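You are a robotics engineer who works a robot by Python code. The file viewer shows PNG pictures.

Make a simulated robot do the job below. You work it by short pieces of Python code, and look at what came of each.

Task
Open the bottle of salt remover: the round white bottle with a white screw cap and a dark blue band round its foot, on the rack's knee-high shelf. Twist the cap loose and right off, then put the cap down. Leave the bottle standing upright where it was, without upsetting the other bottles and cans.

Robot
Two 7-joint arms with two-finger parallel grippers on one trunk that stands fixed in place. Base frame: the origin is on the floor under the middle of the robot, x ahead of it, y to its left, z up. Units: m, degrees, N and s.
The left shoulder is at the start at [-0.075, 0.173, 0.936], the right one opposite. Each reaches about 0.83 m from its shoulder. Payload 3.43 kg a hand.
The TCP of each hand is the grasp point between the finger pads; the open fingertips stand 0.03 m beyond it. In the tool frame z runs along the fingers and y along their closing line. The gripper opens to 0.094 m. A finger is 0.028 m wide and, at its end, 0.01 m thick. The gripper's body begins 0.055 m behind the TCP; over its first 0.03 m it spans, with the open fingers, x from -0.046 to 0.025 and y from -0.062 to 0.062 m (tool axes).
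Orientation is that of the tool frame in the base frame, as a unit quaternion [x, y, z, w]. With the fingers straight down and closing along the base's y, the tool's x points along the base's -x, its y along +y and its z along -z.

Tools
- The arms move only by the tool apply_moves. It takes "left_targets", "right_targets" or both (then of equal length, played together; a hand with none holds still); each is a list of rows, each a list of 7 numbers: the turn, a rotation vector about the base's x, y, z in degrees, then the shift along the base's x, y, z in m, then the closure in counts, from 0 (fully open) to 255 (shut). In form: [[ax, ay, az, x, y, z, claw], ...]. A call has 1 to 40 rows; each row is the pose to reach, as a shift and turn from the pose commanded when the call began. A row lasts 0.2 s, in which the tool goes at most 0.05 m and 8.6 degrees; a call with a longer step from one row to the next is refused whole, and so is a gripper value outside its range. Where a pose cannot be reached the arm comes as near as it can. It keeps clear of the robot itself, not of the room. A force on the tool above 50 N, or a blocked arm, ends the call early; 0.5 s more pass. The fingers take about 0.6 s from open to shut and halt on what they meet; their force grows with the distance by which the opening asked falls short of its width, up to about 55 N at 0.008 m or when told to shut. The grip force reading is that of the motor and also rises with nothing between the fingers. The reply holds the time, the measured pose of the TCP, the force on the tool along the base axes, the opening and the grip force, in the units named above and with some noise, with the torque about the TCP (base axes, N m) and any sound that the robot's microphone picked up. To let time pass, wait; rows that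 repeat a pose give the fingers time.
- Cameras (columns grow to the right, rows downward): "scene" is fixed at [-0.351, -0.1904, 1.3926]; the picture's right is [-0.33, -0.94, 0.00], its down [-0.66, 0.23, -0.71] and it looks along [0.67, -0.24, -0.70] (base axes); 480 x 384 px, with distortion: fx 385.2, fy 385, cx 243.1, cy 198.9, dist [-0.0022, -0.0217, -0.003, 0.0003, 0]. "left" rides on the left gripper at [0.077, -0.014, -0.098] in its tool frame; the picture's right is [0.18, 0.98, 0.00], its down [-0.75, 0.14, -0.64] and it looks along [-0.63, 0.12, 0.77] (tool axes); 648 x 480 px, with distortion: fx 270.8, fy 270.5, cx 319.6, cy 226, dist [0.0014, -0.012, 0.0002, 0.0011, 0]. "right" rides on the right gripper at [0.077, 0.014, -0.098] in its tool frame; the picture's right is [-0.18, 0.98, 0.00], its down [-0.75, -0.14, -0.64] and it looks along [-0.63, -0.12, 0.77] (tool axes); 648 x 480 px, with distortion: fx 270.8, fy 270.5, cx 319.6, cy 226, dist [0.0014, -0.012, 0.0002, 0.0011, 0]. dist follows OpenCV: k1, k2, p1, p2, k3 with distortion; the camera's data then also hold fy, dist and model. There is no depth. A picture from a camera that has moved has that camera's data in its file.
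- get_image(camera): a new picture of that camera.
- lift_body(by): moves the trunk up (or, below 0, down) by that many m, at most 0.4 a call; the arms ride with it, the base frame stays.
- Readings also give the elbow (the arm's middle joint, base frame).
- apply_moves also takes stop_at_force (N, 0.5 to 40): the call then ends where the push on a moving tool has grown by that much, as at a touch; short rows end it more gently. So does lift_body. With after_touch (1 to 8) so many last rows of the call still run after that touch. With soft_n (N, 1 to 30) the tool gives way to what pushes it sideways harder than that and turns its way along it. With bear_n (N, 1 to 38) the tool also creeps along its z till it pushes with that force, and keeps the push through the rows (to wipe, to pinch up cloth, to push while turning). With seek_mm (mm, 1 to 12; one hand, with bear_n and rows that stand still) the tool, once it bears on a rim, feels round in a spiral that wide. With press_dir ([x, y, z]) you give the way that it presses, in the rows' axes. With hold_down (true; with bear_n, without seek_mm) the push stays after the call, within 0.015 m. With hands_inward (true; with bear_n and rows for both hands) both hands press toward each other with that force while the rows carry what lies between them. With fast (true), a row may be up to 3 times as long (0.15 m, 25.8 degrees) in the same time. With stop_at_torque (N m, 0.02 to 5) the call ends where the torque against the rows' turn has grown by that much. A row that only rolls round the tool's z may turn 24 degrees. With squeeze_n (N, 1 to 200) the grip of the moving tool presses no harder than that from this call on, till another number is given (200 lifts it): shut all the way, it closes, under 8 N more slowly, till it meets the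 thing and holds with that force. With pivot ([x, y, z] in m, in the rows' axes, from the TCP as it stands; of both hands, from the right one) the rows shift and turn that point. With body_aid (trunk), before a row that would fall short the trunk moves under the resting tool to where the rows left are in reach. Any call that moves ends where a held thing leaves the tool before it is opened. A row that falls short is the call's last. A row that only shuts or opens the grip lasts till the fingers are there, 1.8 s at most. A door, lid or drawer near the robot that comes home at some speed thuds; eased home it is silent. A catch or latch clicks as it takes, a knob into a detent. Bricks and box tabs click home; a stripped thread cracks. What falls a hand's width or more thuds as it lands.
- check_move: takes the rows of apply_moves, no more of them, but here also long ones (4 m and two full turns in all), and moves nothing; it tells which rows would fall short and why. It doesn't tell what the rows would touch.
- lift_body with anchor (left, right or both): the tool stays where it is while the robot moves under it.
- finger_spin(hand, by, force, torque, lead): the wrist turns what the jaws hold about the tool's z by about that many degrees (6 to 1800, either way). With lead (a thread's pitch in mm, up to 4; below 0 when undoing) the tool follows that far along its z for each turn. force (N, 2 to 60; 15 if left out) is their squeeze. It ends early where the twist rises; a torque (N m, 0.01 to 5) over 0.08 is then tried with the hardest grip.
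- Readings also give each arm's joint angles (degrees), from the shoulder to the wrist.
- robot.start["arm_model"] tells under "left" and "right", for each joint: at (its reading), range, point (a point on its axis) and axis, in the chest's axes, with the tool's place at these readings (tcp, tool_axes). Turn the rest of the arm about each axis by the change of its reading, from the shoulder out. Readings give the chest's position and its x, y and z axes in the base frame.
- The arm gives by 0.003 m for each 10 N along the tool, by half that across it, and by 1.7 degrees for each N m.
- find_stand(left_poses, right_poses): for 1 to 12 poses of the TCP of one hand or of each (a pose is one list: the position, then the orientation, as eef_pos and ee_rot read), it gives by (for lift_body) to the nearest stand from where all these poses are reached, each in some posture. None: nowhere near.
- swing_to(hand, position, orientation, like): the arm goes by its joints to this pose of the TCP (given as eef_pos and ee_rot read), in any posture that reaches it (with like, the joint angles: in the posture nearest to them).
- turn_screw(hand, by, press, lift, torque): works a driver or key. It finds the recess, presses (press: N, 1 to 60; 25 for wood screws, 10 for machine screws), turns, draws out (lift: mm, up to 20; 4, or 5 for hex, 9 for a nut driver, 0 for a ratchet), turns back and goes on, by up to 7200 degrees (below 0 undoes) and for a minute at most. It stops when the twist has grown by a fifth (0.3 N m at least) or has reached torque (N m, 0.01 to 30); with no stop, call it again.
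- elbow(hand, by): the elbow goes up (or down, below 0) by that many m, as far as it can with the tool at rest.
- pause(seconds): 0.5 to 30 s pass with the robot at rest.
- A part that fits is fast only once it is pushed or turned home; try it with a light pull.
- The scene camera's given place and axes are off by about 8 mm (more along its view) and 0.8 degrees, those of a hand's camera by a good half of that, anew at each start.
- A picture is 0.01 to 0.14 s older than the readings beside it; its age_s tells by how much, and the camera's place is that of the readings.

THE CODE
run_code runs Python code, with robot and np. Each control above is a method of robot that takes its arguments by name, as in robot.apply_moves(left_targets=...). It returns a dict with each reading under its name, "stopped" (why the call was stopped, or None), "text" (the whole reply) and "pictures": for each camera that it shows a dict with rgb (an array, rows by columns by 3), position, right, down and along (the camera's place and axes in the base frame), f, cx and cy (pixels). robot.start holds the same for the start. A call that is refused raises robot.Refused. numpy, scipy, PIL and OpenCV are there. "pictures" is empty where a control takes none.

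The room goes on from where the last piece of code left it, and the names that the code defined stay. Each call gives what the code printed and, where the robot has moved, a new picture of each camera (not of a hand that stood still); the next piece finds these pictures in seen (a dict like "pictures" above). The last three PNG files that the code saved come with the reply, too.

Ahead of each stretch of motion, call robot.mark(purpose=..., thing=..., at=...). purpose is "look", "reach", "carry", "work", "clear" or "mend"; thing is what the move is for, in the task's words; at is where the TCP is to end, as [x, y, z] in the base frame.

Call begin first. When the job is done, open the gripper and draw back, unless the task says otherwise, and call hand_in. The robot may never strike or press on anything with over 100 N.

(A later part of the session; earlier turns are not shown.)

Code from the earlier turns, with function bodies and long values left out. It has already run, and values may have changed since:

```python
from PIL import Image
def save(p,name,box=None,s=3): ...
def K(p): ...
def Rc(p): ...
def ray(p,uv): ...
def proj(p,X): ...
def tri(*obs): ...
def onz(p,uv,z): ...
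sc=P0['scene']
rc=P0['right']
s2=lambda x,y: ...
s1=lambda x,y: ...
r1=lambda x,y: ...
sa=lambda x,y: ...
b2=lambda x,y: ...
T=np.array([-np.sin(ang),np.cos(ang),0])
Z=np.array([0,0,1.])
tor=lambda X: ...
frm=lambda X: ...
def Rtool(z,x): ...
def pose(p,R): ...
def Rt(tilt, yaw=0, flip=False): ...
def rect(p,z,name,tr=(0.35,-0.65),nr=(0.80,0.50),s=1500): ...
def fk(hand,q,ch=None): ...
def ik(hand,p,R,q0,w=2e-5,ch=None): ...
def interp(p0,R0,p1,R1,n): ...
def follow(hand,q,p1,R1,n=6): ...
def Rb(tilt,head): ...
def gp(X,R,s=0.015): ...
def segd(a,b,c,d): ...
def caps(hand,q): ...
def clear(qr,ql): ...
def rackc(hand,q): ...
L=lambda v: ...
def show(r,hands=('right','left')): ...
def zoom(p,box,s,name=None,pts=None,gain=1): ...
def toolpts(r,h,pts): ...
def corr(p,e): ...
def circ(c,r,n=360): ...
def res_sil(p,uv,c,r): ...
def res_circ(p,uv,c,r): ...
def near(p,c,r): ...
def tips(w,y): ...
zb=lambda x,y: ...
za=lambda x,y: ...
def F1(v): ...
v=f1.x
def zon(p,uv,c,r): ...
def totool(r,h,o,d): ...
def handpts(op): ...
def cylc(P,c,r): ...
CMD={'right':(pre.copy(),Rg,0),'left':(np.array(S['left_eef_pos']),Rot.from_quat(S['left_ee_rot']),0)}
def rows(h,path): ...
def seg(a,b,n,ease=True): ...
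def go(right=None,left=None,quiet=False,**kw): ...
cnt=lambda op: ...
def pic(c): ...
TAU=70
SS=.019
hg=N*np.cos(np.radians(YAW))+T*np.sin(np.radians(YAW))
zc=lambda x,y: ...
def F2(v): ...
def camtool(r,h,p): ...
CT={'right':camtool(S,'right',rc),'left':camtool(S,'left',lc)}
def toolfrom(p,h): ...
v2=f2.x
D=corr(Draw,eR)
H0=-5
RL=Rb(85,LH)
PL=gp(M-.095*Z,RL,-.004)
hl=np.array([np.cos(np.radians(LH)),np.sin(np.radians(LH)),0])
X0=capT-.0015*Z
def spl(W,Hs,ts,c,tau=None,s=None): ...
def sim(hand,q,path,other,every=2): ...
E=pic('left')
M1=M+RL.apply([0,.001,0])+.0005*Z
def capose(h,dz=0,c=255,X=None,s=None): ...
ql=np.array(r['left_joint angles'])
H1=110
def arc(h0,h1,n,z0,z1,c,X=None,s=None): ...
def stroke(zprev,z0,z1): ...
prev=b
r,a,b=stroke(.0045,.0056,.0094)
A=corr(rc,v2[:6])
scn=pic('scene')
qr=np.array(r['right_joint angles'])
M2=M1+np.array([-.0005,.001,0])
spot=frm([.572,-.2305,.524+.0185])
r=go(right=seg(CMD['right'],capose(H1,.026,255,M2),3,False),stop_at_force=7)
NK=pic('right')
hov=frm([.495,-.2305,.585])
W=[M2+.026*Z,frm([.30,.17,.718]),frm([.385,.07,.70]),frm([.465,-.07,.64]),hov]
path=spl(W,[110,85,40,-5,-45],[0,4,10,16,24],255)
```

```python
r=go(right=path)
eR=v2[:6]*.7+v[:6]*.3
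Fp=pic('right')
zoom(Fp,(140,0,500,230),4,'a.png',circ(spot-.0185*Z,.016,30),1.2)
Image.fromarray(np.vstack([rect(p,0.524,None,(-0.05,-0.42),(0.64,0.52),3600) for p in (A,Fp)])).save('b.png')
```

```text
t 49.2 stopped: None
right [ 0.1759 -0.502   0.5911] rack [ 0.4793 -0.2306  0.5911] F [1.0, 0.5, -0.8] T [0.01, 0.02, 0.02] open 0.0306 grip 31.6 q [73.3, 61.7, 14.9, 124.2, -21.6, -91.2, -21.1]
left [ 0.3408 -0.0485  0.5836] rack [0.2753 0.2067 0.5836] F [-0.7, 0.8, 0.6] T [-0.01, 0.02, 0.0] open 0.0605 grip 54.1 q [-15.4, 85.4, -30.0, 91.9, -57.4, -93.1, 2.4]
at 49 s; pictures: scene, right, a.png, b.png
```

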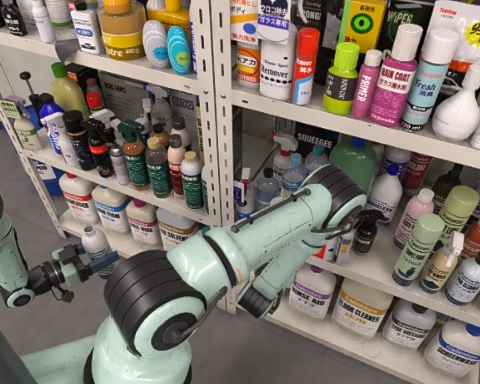

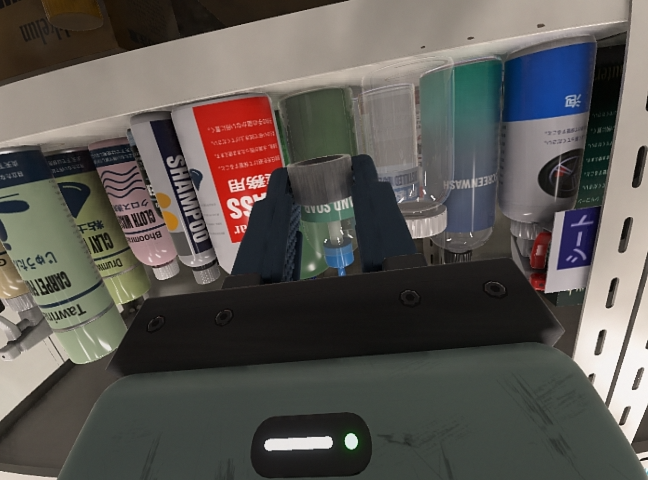

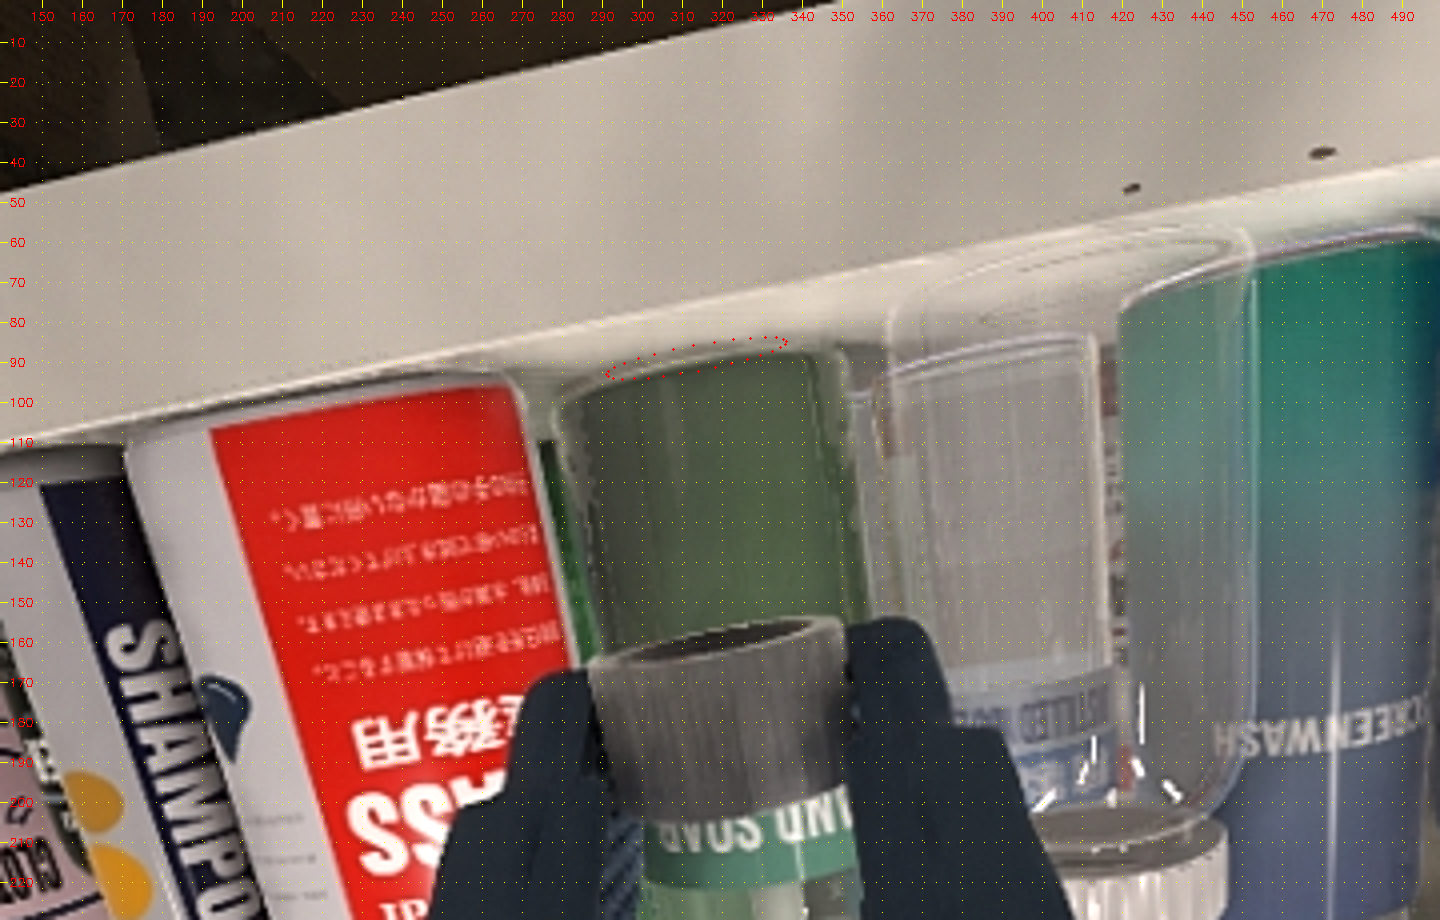

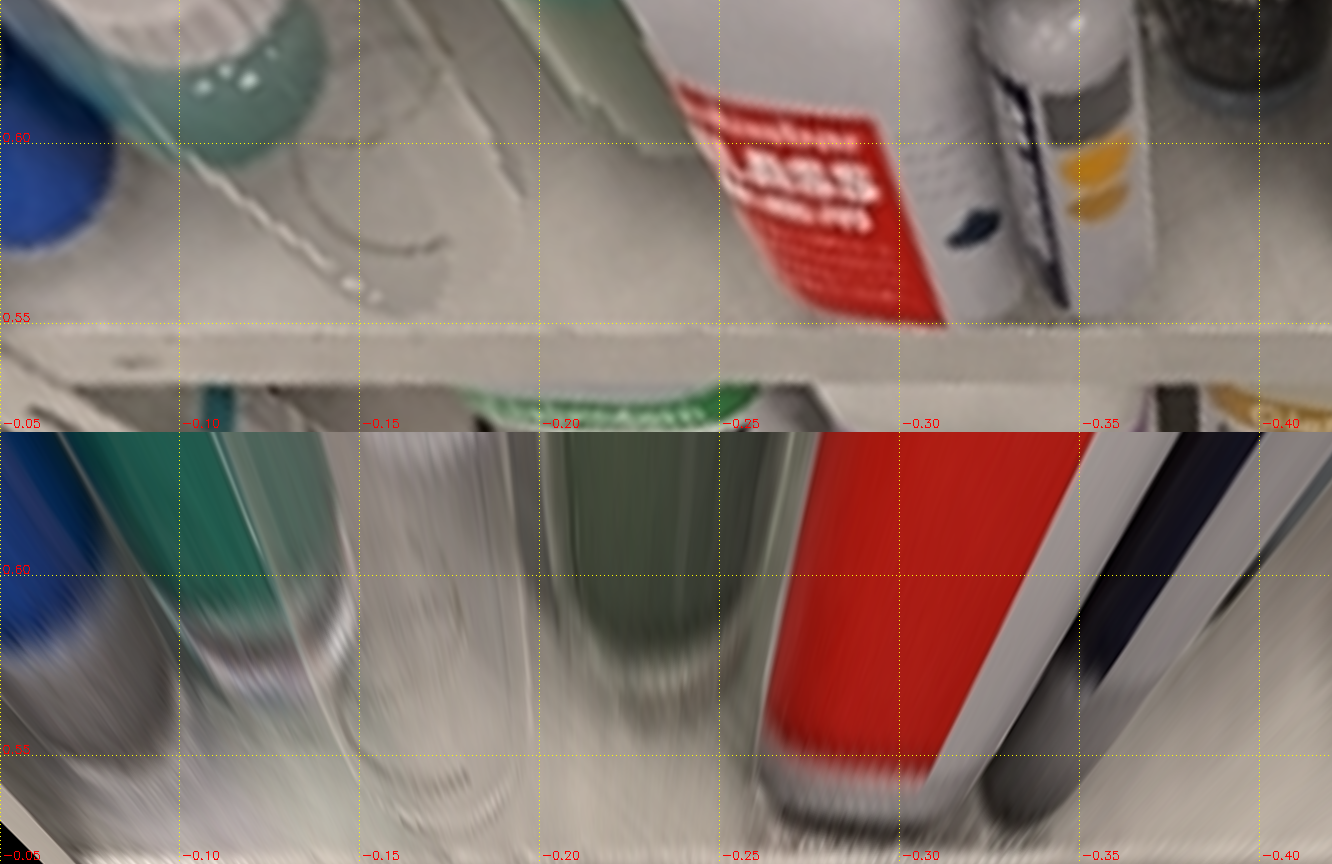

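```python
spot=frm([.5745,-.2305,.5384])
robot.mark(purpose='carry',thing='cap of the salt remover bottle',at=L(gp(spot,Rb(TAU,-45),SS)))
r=go(right=spl([hov,frm([.548,-.2305,.557]),spot+.008*Z],[-45,-45,-45],[0,3,6],255))
Gp=pic('right');zoom(Gp,(200,80,440,230),5,'a.png',None,1.4)
if not r['stopped'] and np.linalg.norm(r['right_contact_force'])<3:
    r=go(right=seg(CMD['right'],capose(-45,-.004,255,spot),7,False),stop_at_force=2)
    zoom(pic('right'),(200,80,440,230),5,'b.png',None,1.4)
```

```text
t 50.9 stopped: None
right [ 0.2327 -0.5572  0.5529] rack [ 0.5585 -0.2295  0.5529] F [-0.6, -0.7, 0.5] T [0.01, 0.01, 0.0] open 0.0306 grip 32.2 q [69.4, 65.6, 16.4, 105.2, -18.5, -77.1, -18.0]
left [ 0.3408 -0.0485  0.5838] rack [0.2753 0.2067 0.5838] F [-0.2, -0.1, 0.0] T [-0.01, -0.03, -0.01] open 0.0605 grip 54.1 q [-15.4, 85.4, -30.0, 92.0, -57.4, -93.1, 2.4]
t 52.9 stopped: stopped in row 7 (right hand): the force on the tool changed by as much as was asked; the commanded pose now lies on the row's line, as far along as the tool got
right [ 0.2308 -0.5561  0.545 ] rack [ 0.5564 -0.23    0.545 ] F [0.0, -1.0, 0.8] T [0.0, 0.02, -0.03] open 0.0306 grip 31.9 q [69.2, 67.1, 16.0, 103.8, -18.8, -77.2, -17.8]
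left [ 0.3408 -0.0484  0.5833] rack [0.2752 0.2068 0.5833] F [0.4, -0.1, 0.0] T [-0.02, 0.01, 0.0] open 0.0605 grip 54.3 q [-15.3, 85.5, -30.0, 91.9, -57.4, -93.1, 2.4]
at 53 s; pictures: scene, right, a.png, b.png
```

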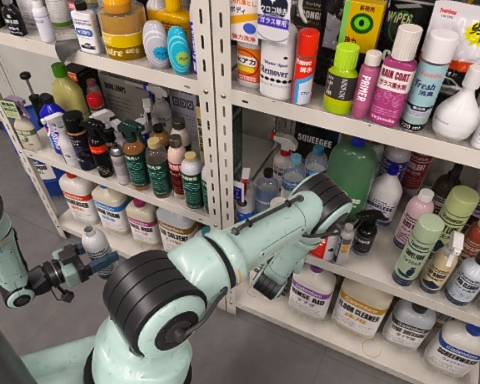

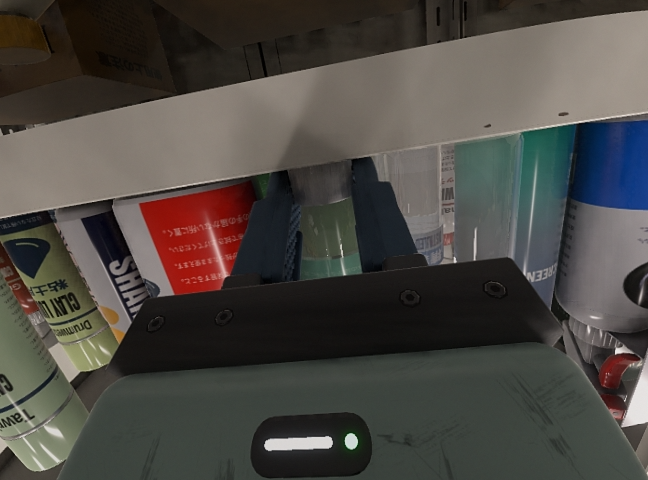

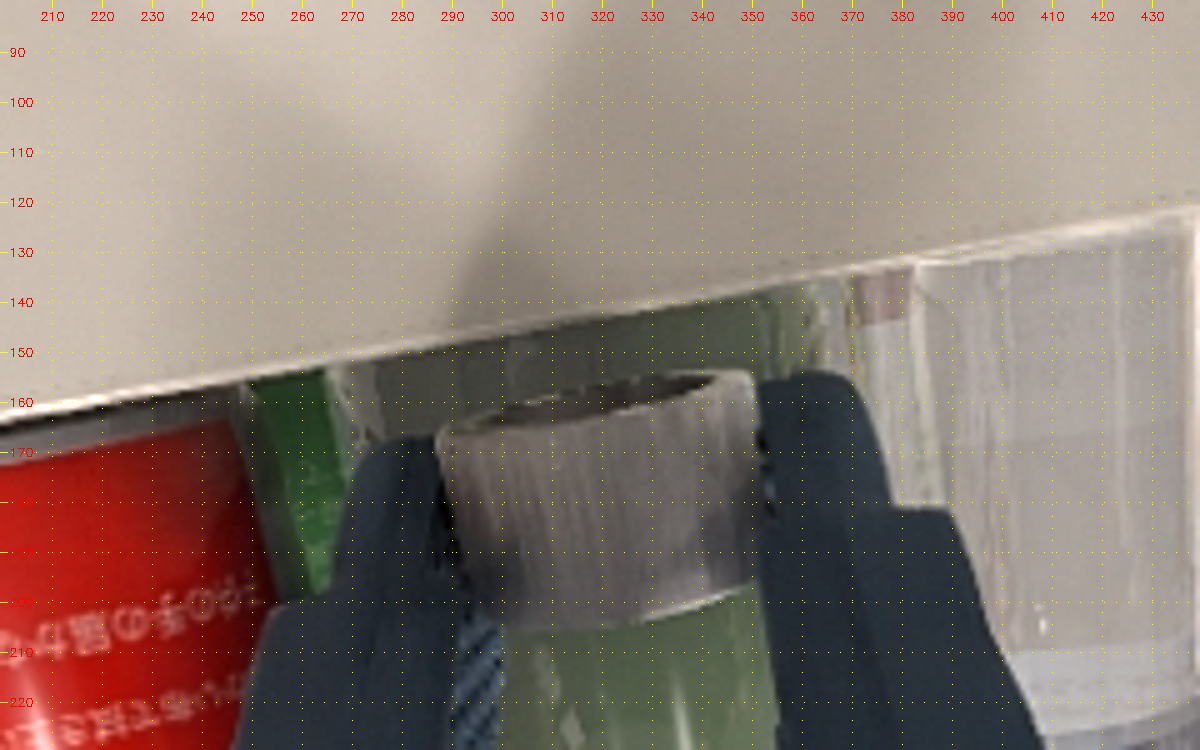

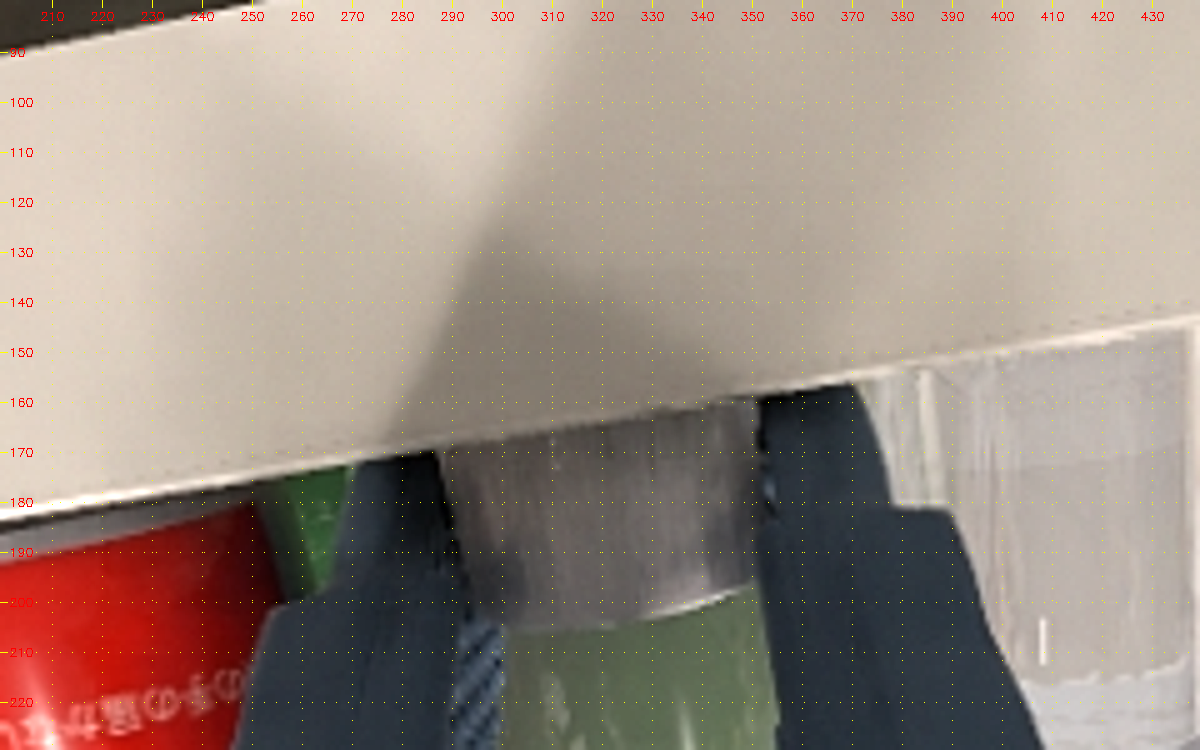

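```python
Rp=Rb(TAU,-45);p_now=frm([.5566,-.2303,.5448]);CMD['right']=(p_now,Rp,255)
Xp=p_now+SS*Rp.apply([0,0,1]);op=cnt(.038)
h0=np.array([np.cos(np.radians(H0)),np.sin(np.radians(H0)),0])
neck=np.array([M2[0],M2[1],.6784]);preN=neck+.026*Z-.018*h0
out=Xp+frm([-.06,0,.018])
robot.mark(purpose='clear',thing='cap of the salt remover bottle',at=L(gp(out,Rp,SS)))
r=go(right=[(p_now,Rp,op)]*2+seg((p_now,Rp,op),(gp(out,Rp,SS),Rp,op),4))
zoom(pic('right'),(200,60,440,210),5,'a.png',None,1.4)
path=spl([out,frm([.475,-.16,.605]),frm([.44,-.02,.675]),frm([.355,.125,.707]),preN],[-45,-33,-15,H0,H0],[0,4,9,14,19],cnt(.046))
q=sim('right',np.array(r['right_joint angles']),path,ql,3)
txt=robot.check_move(right_targets=rows('right',path))['text'];print(txt)
if txt.startswith('every row') and not r['stopped']:
    robot.mark(purpose='reach',thing='neck of the salt remover bottle',at=L(gp(neck,Rb(TAU,H0),SS)))
    r=go(right=path);print('cmd',CMD['right'][0])
    NK2=pic('right');zoom(NK2,(240,50,400,200),6,'b.png',np.vstack([circ([*neck[:2],z],.012,30) for z in(.660,.677)]),1.4)
```

```text
t 54.9 stopped: None
right [ 0.1889 -0.5151  0.5633] rack [ 0.4978 -0.2307  0.5633] F [0.6, 0.7, 0.4] T [0.01, -0.02, 0.0] open 0.0376 grip 0.0 q [71.4, 65.3, 14.3, 116.6, -20.9, -87.7, -19.6]
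left [ 0.3408 -0.0484  0.5833] rack [0.2752 0.2068 0.5833] F [-0.2, 0.9, -0.3] T [0.01, 0.01, -0.02] open 0.0605 grip 53.5 q [-15.3, 85.5, -30.0, 91.9, -57.4, -93.1, 2.4]
0 [ 0.4857 -0.2169  0.5744] step 0.021 [ 71.  64.  14. 120. -23. -89. -21.] 0.0 rack 0.124 arms 0.210
3 [ 0.4575 -0.1637  0.6115] step 0.025 [ 68.  59.  13. 131. -27. -93. -26.] 0.0 rack 0.116 arms 0.210
6 [ 0.4391 -0.0866  0.6568] step 0.033 [ 61.  53.  16. 139. -27. -91. -31.] 0.0 rack 0.108 arms 0.210
9 [0.4127 0.0006 0.6904] step 0.033 [ 52.  50.  22. 144. -21. -89. -37.] 0.0 rack 0.101 arms 0.210
12 [0.3601 0.0907 0.7116] step 0.034 [ 40.  54.  29. 145.  -9. -94. -45.] 0.0 rack 0.096 arms 0.175
15 [0.304  0.1497 0.7133] step 0.026 [  28.   64.   35.  143.    1. -104.  -50.] 0.0 rack 0.104 arms 0.111
18 [0.2441 0.1868 0.7109] step 0.022 [  18.   74.   38.  139.    7. -114.  -53.] 0.0 rack 0.131 arms 0.060
every row is in reach
t 59.1 stopped: None
right [ 0.305  -0.0409  0.7121] rack [0.2446 0.1867 0.7121] F [0.0, -0.1, 0.1] T [0.0, 0.01, 0.01] open 0.0458 grip 0.0 q [18.0, 74.6, 38.6, 138.6, 6.9, -114.3, -53.1]
left [ 0.3407 -0.0484  0.5833] rack [0.2751 0.2067 0.5833] F [-0.6, 0.0, 0.0] T [-0.03, 0.04, 0.0] open 0.0605 grip 53.5 q [-15.3, 85.6, -29.9, 91.7, -57.4, -93.1, 2.4]
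cmd [ 0.3047 -0.0405  0.7109]
at 59 s; pictures: scene, right, a.png, b.png
```

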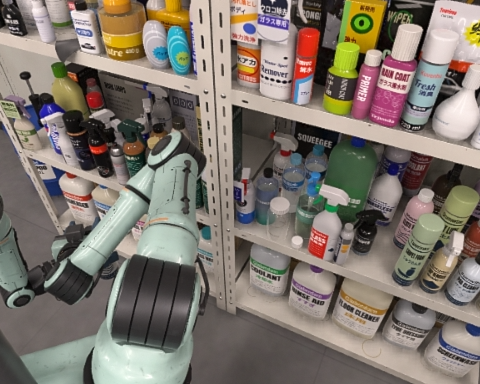

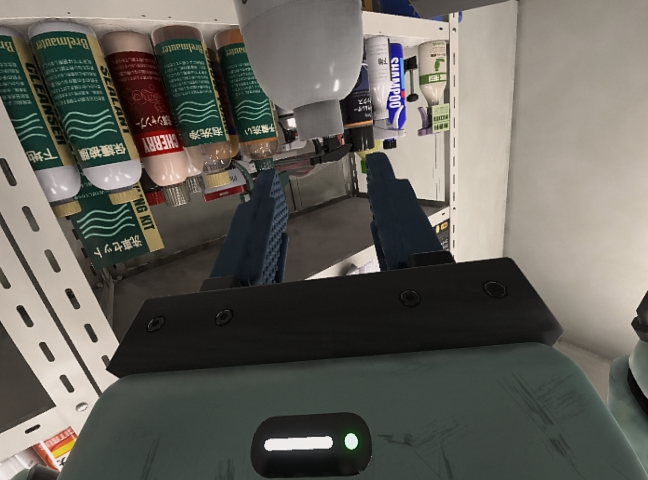

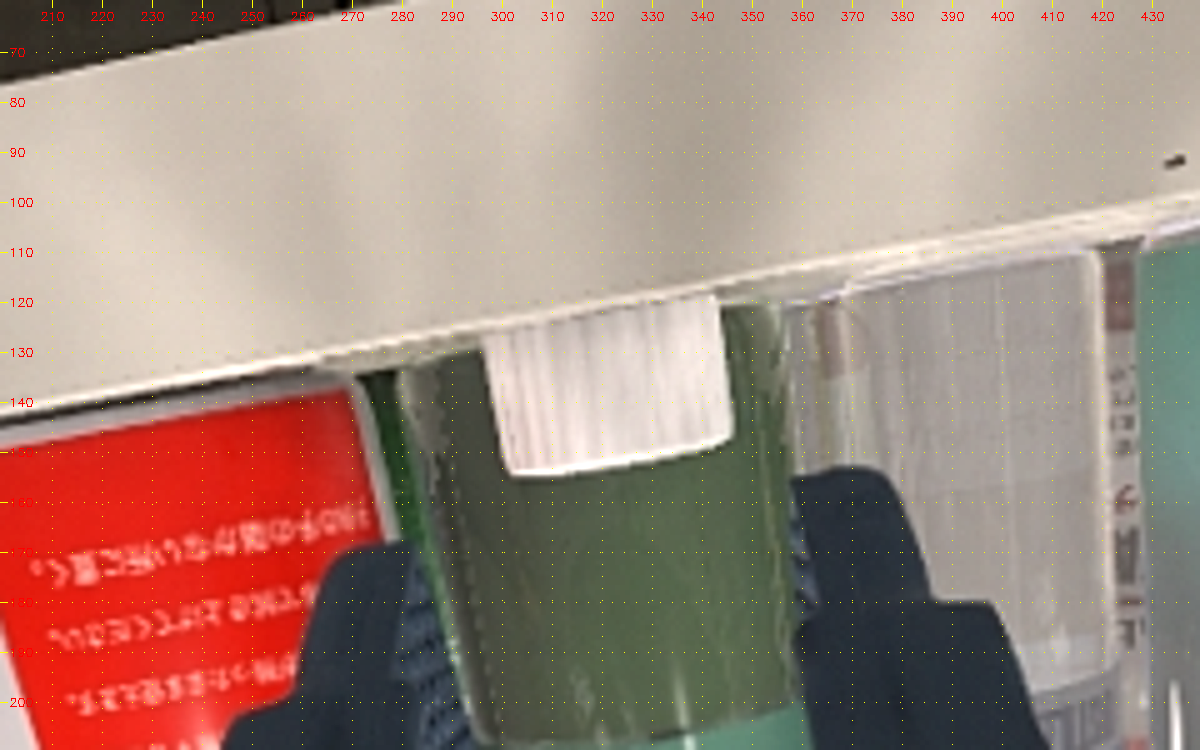

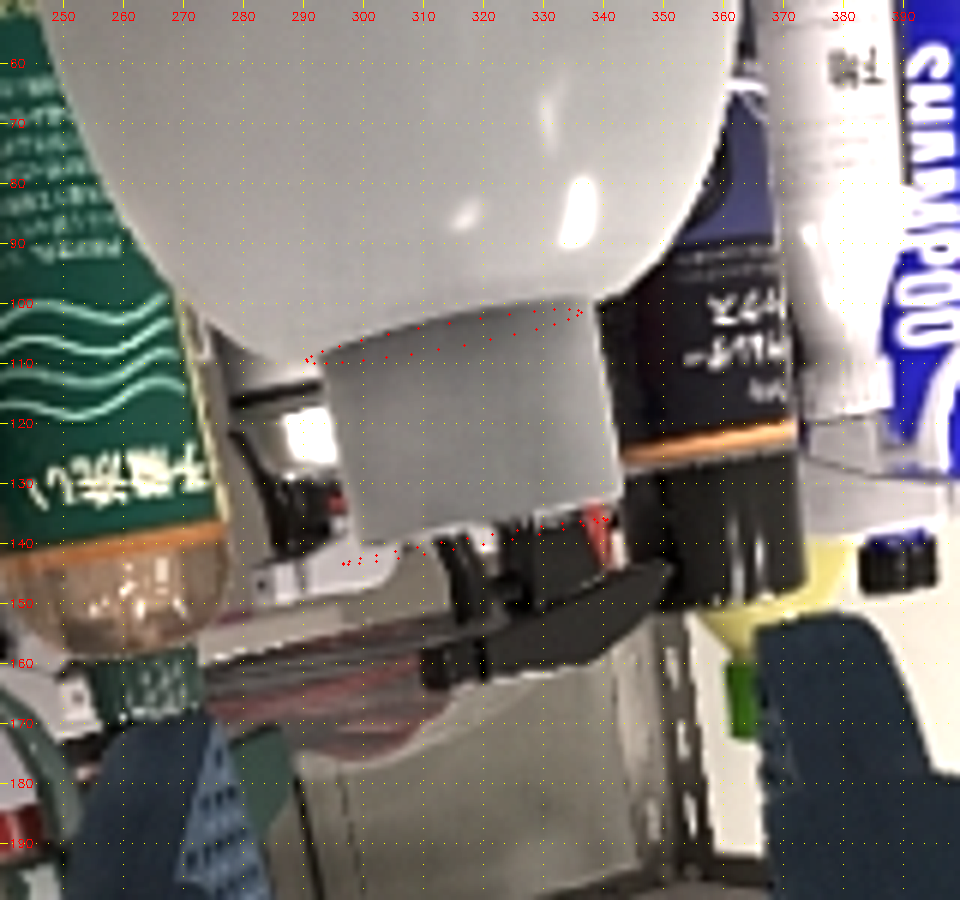

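```python
CT['right']=(np.array([.0769,.0141,-.0977]),CT['right'][1])
raw=robot.get_image(camera='right')['pictures']['right'];tf=toolfrom(raw,'right')
d=CMD['right'][0]-tf['right_eef_pos'];print('cmd-reading',d)
neck2=neck+Rb(TAU,H0).apply([0,.0013,0])-.001*Z+0.7*d;print(neck2)
robot.mark(purpose='reach',thing='neck of the salt remover bottle',at=L(capose(H0,0,0,neck2)[0]))
r=go(right=seg(CMD['right'],capose(H0,0,cnt(.038),neck2),4))
a=pic('right')
if not r['stopped'] and np.linalg.norm(r['right_contact_force'])<2.5:
    r=go(right=[capose(H0,0,255,neck2)]*3,squeeze_n=50)
Image.fromarray(np.hstack([zoom(p,(250,120,390,230),5,None,None,1.6) for p in(a,pic('right'))])).save('a.png')
```

```text
cmd-reading [-0.0019  0.0006 -0.0004]
[ 0.3392 -0.0419  0.6771]
t 60.4 stopped: None
right [ 0.3219 -0.0409  0.6828] rack [0.2565 0.1987 0.6828] F [0.0, -0.2, -0.2] T [-0.02, 0.0, -0.02] open 0.0397 grip 0.1 q [18.0, 76.1, 35.1, 133.3, 3.9, -109.6, -51.9]
left [ 0.3408 -0.0484  0.5833] rack [0.2752 0.2068 0.5833] F [0.3, -0.3, -0.8] T [0.0, -0.03, 0.02] open 0.0605 grip 53.8 q [-15.3, 85.6, -29.9, 91.8, -57.4, -93.1, 2.4]
t 61.3 stopped: None
right [ 0.3215 -0.0412  0.6827] rack [0.2565 0.1982 0.6827] F [0.3, -1.3, 0.7] T [-0.25, 0.0, -0.03] open 0.0241 grip 55.3 q [17.9, 76.1, 35.0, 133.3, 4.0, -109.9, -52.0]
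left [ 0.3407 -0.0482  0.5832] rack [0.275  0.2068 0.5832] F [-0.2, 1.5, 0.5] T [0.14, -0.06, 0.02] open 0.0605 grip 54.3 q [-15.3, 85.5, -30.0, 91.9, -57.4, -93.0, 2.2]
at 61 s; pictures: scene, right, a.png
```

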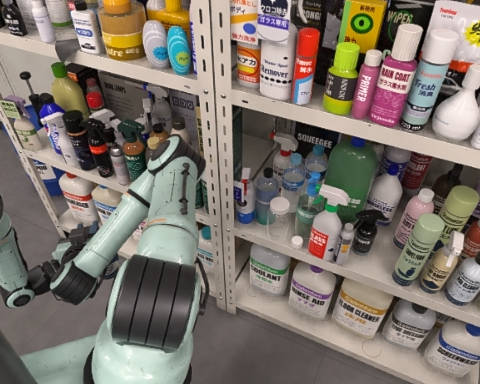

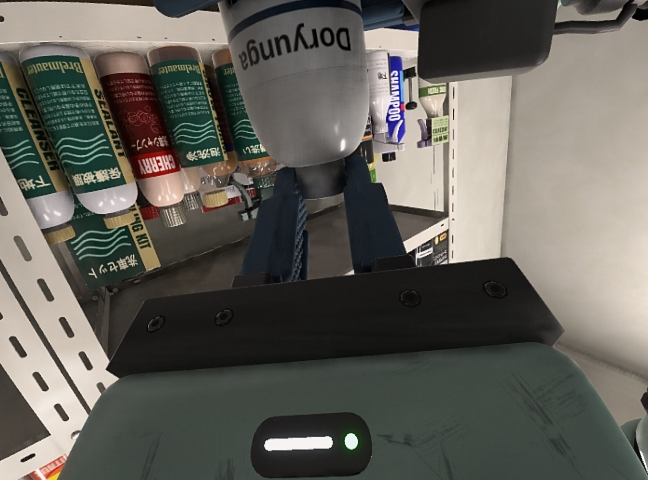

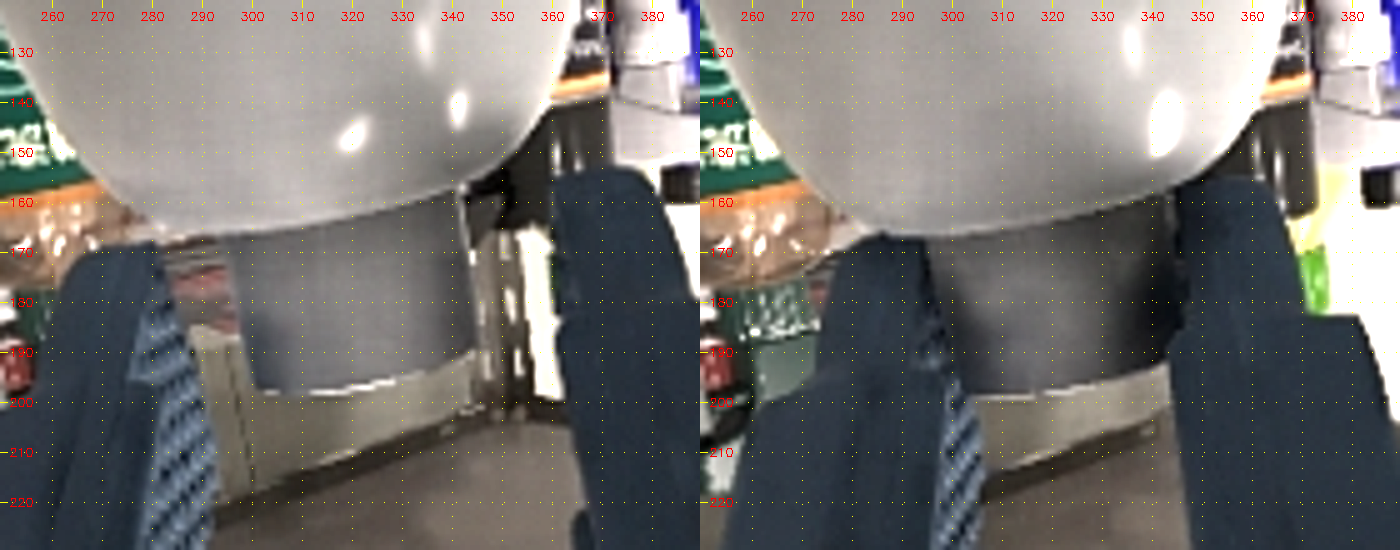

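```python
robot.mark(purpose='clear',thing='body of the salt remover bottle',at=L(PL))
r=go(left=[(PL,RL,0)])
a=pic('right')
Xe=X0-.0025*Z+.002*T
front=Xe+frm([-.085,.012,.018])
back=spl([neck2,neck2+.04*hl,neck2+.11*hl,frm([.455,-.03,.685]),frm([.47,-.25,.705]),frm([.48,-.40,.724]),front],[H0,H0,H0,-15,-34,-51,-55],[0,3,6,13,20,25,28],255)
q=sim('right',np.array(r['right_joint angles']),back,ql,4)
txt=robot.check_move(right_targets=rows('right',back))['text'];print(txt)
if txt.startswith('every row') and not r['stopped'] and r['right_opening']>.02:
    robot.mark(purpose='carry',thing='bottle of salt remover',at=L(capose(-55,0,0,Xe)[0]))
    r=go(right=back)
Image.fromarray(np.hstack([zoom(p,(210,0,400,230),2,None,None,1.3) for p in(D,a,pic('right'))])).save('a.png')
```

```text
t 62.0 stopped: None
right [ 0.321  -0.041   0.6825] rack [0.256  0.198  0.6825] F [-0.5, -0.2, -0.1] T [0.03, 0.09, 0.0] open 0.0241 grip 54.9 q [18.1, 76.2, 35.0, 133.4, 3.7, -109.6, -51.6]
left [ 0.3423 -0.0482  0.585 ] rack [0.2761 0.208  0.585 ] F [0.9, -0.1, -0.2] T [-0.01, -0.01, 0.01] open 0.0937 grip 0.0 q [-15.2, 85.6, -29.9, 91.7, -57.5, -93.3, 2.4]
0 [0.2652 0.1944 0.6836] step 0.010 [  19.   75.   35.  134.    3. -109.  -51.] 0.0 rack 0.128 arms 0.058
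4 [0.3353 0.1644 0.6836] step 0.025 [ 29.  65.  31. 135.  -2. -96. -48.] 0.0 rack 0.103 arms 0.093
8 [0.4019 0.0849 0.6855] step 0.031 [ 41.  55.  26. 138. -12. -87. -41.] 0.0 rack 0.095 arms 0.183
12 [ 0.4395 -0.0389  0.6915] step 0.031 [ 57.  46.  19. 142. -24. -85. -32.] 0.0 rack 0.110 arms 0.210
16 [ 0.448  -0.1611  0.7016] step 0.031 [ 70.  40.  12. 144. -35. -86. -22.] 0.0 rack 0.139 arms 0.210
20 [ 0.4541 -0.2846  0.7155] step 0.031 [ 82.  36.   6. 140. -39. -85. -10.] 0.0 rack 0.171 arms 0.210
24 [ 0.4622 -0.3981  0.7305] step 0.022 [ 89.  33.   3. 132. -37. -79.   2.] 0.0 rack 0.192 arms 0.210
27 [ 0.4852 -0.4401  0.7317] step 0.014 [ 90.  33.   3. 125. -35. -73.   7.] 0.0 rack 0.185 arms 0.210
every row is in reach
t 68.2 stopped: None
right [ 0.0329 -0.6544  0.7316] rack [ 0.486  -0.4395  0.7316] F [0.1, 0.3, -3.2] T [0.07, 0.05, 0.01] open 0.024 grip 54.7 q [89.4, 33.1, 3.4, 125.3, -34.3, -73.1, 6.9]
left [ 0.3414 -0.0492  0.5829] rack [0.2762 0.2066 0.5829] F [-0.2, -0.3, 1.2] T [-0.03, 0.03, 0.03] open 0.0937 grip 0.1 q [-15.3, 85.4, -29.9, 91.8, -57.5, -93.3, 2.5]
at 68 s; pictures: scene, right, left, a.png
```

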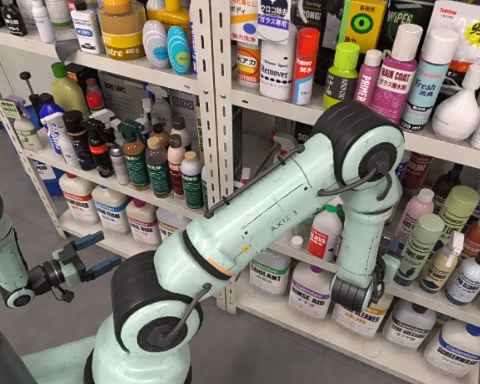

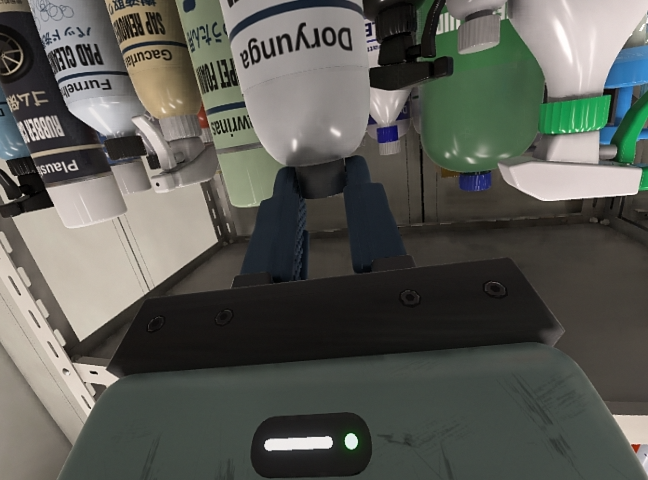

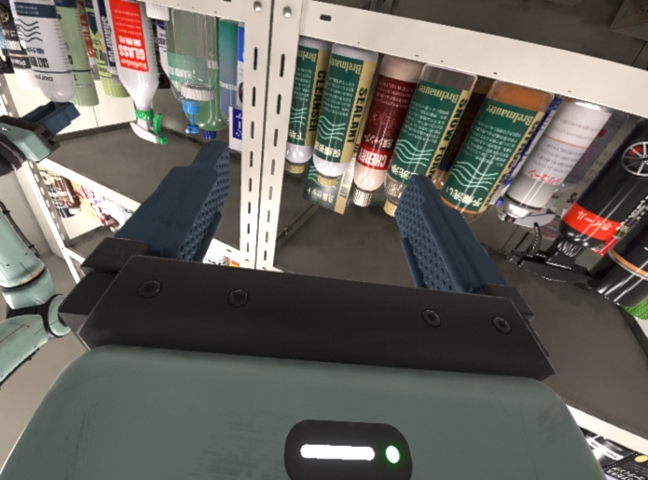

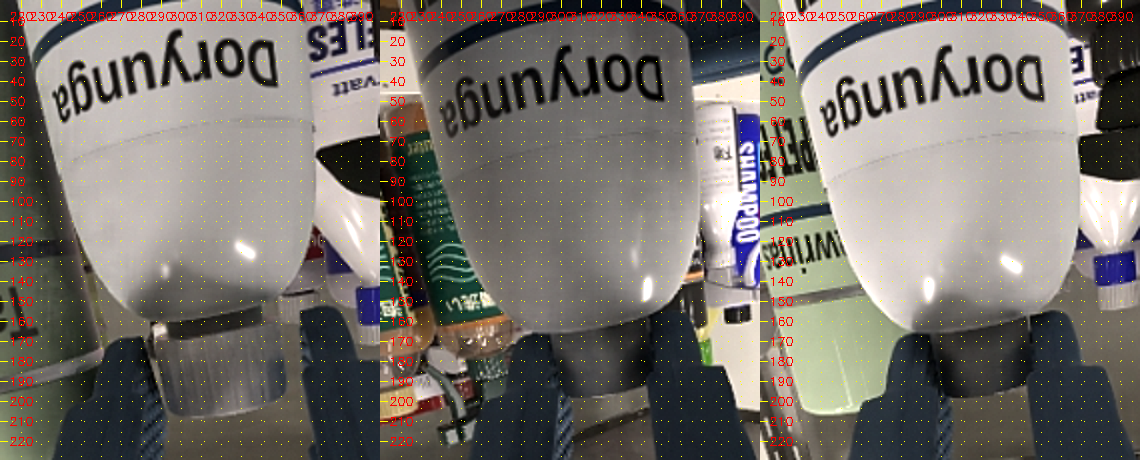

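```python
Xe=X0-.003*Z+.002*T
r=go(right=spl([front,Xe+frm([-.035,.005,.015]),Xe+.009*Z],[-55]*3,[0,3,7],255))
if not r['stopped'] and np.linalg.norm(r['right_contact_force'][:2])<2.5:
    r=go(right=seg(CMD['right'],capose(-55,-.004,255,Xe),7,False),stop_at_force=4)
print('expected',tor(capose(-55,0,255,Xe)[0]))
```

```text
t 70.1 stopped: None
right [ 0.0829 -0.7241  0.7221] rack [ 0.5706 -0.4534  0.7221] F [0.3, 0.3, -4.1] T [0.03, 0.03, -0.02] open 0.024 grip 54.6 q [84.0, 37.1, 5.2, 108.8, -30.2, -60.4, 10.0]
left [ 0.3414 -0.0492  0.5829] rack [0.2762 0.2066 0.5829] F [-0.2, -0.2, 0.5] T [0.0, -0.02, 0.01] open 0.0937 grip 0.0 q [-15.3, 85.4, -29.9, 91.8, -57.5, -93.3, 2.5]
t 72.2 stopped: stopped in row 7 (right hand): the force on the tool changed by as much as was asked; the commanded pose now lies on the row's line, as far along as the tool got
right [ 0.0838 -0.7226  0.7125] rack [ 0.5702 -0.4517  0.7125] F [-0.4, -1.1, -1.3] T [-0.03, 0.06, -0.02] open 0.024 grip 55.3 q [85.1, 38.8, 6.9, 107.9, -29.9, -60.7, 8.4]
left [ 0.3414 -0.0491  0.5829] rack [0.2761 0.2067 0.5829] F [0.1, -0.9, 0.8] T [-0.03, 0.02, -0.01] open 0.0937 grip 0.0 q [-15.3, 85.4, -29.9, 91.9, -57.5, -93.3, 2.5]
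expected [ 0.5702 -0.4521  0.7132]
at 72 s; pictures: scene, right
```

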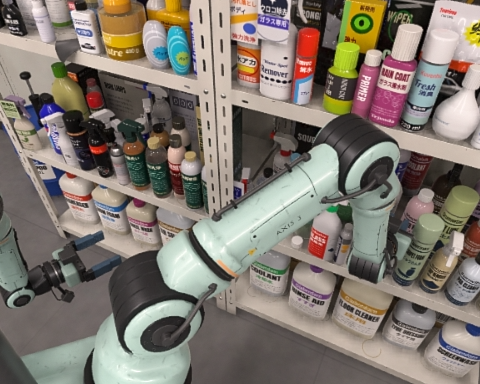

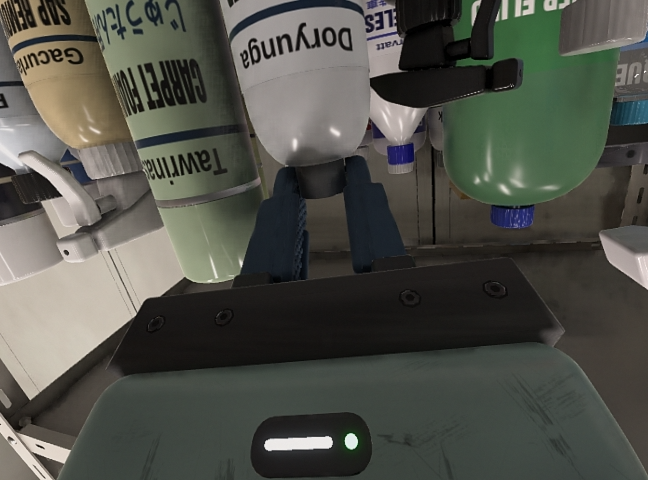

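```python
p_now,Rn,_=CMD['right'];op=cnt(.038)
end=p_now-.15*hg+.03*Z
robot.mark(purpose='clear',thing='bottle of salt remover',at=L(end))
r=go(right=[(p_now,Rn,op)]*3+seg((p_now,Rn,op),(end,Rn,op),8));print(r['text'])
fs=pic('scene');fr=pic('right')
Image.fromarray(np.vstack([zoom(p,(225,160,480,310),5) for p in(sc,fs)])).save('a.png')
Image.fromarray(fr['rgb'][:260][::-1,::-1]).resize((1296,520),Image.LANCZOS).save('b.png')
```

```text
t 75.2 stopped: None
right [-0.0035 -0.5989  0.7445] rack [ 0.421  -0.426   0.7445] F [1.0, 0.2, 0.1] T [0.04, 0.01, 0.01] open 0.0384 grip 0.0 q [94.1, 31.2, 1.0, 136.8, -39.7, -82.5, 4.0]
left [ 0.3414 -0.0491  0.5829] rack [0.2761 0.2067 0.5829] F [0.3, 0.7, 0.9] T [0.02, 0.02, 0.01] open 0.0937 grip 0.1 q [-15.3, 85.4, -29.9, 91.9, -57.5, -93.3, 2.5]
time_s: 75.2
left_eef_pos: [0.3414, -0.0491, 0.5829]
left_ee_rot: [0.422, 0.603, -0.389, 0.553]
left_contact_force: [0.3, 0.7, 0.9]
left_torque: [0.02, 0.02, 0.01]
left_opening: 0.0937
left_grasp_force: 0.1
left_joint angles: [-15.3, 85.4, -29.9, 91.9, -57.5, -93.3, 2.5]
left_elbow: [0.2409, 0.1052, 0.8964]
right_eef_pos: [-0.0035, -0.5989, 0.7445]
right_ee_rot: [0.38, 0.726, -0.266, 0.509]
right_contact_force: [1.0, 0.2, 0.1]
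right_torque: [0.04, 0.01, 0.01]
right_opening: 0.0384
right_grasp_force: 0.0
right_joint angles: [94.1, 31.2, 1.0, 136.8, -39.7, -82.5, 4.0]
right_elbow: [-0.0569, -0.4478, 1.1075]
right joints allow a turn about the tool's z of: [180.0, -280.0]
trunk travel left (down, up): [-0.213, 0.123]
chest position: [-0.1029, 0.0014, 0.9391]
chest axes: [[0.9839, 0.0, -0.179], [0.0, 1.0, 0.0], [0.179, 0.0, 0.9839]]
at 75 s; pictures: scene, right, a.png, b.png
```

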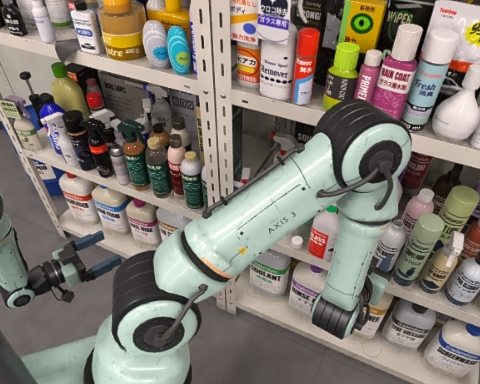

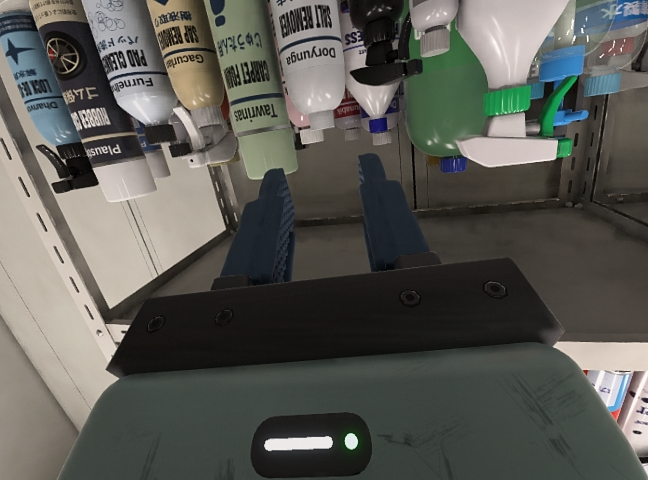

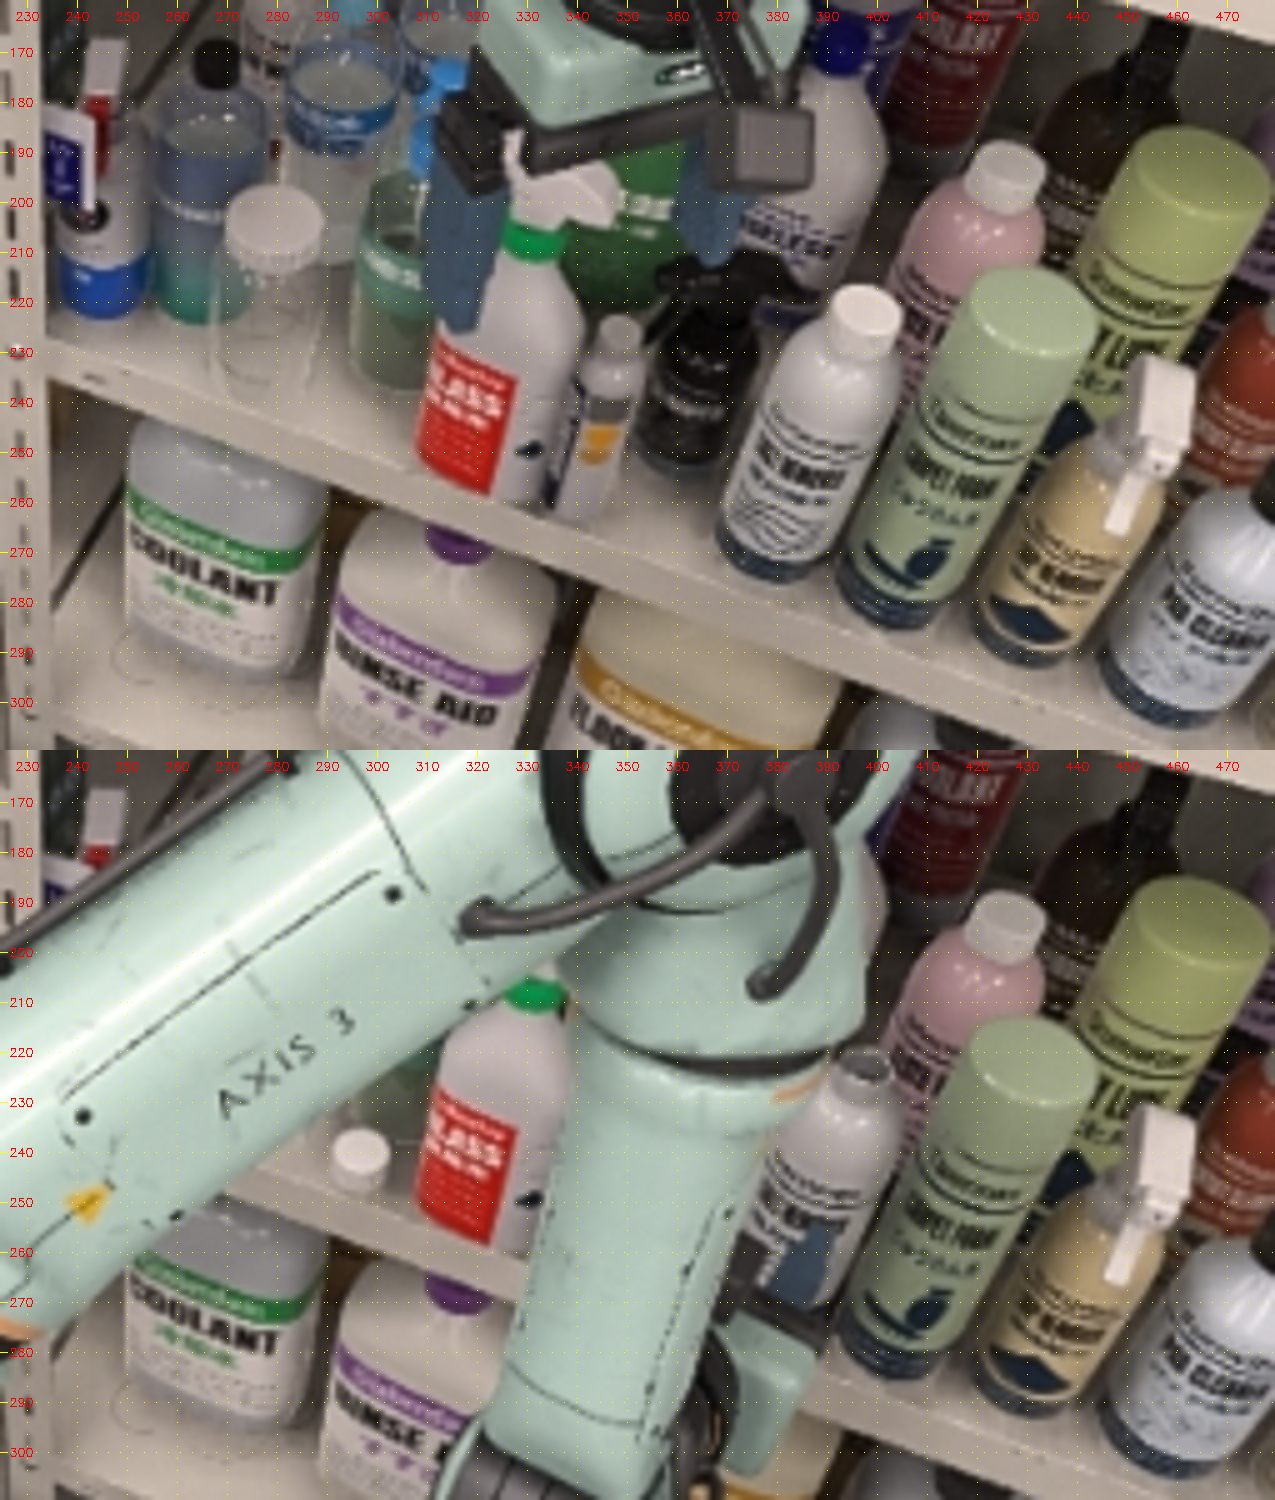

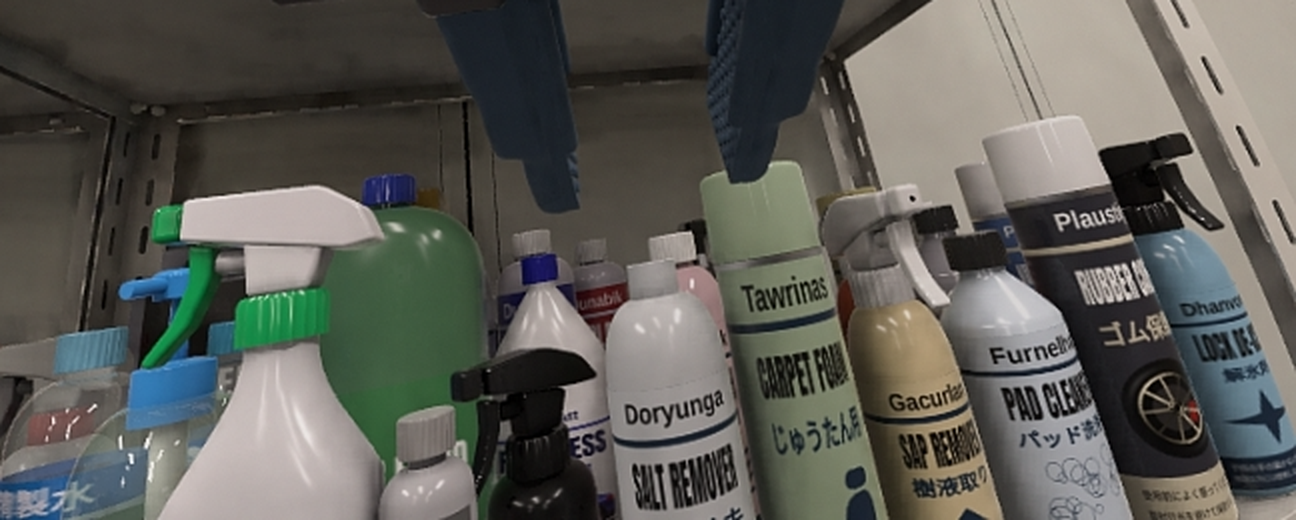

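Request:
hand_in()

```text
Handed in.
```

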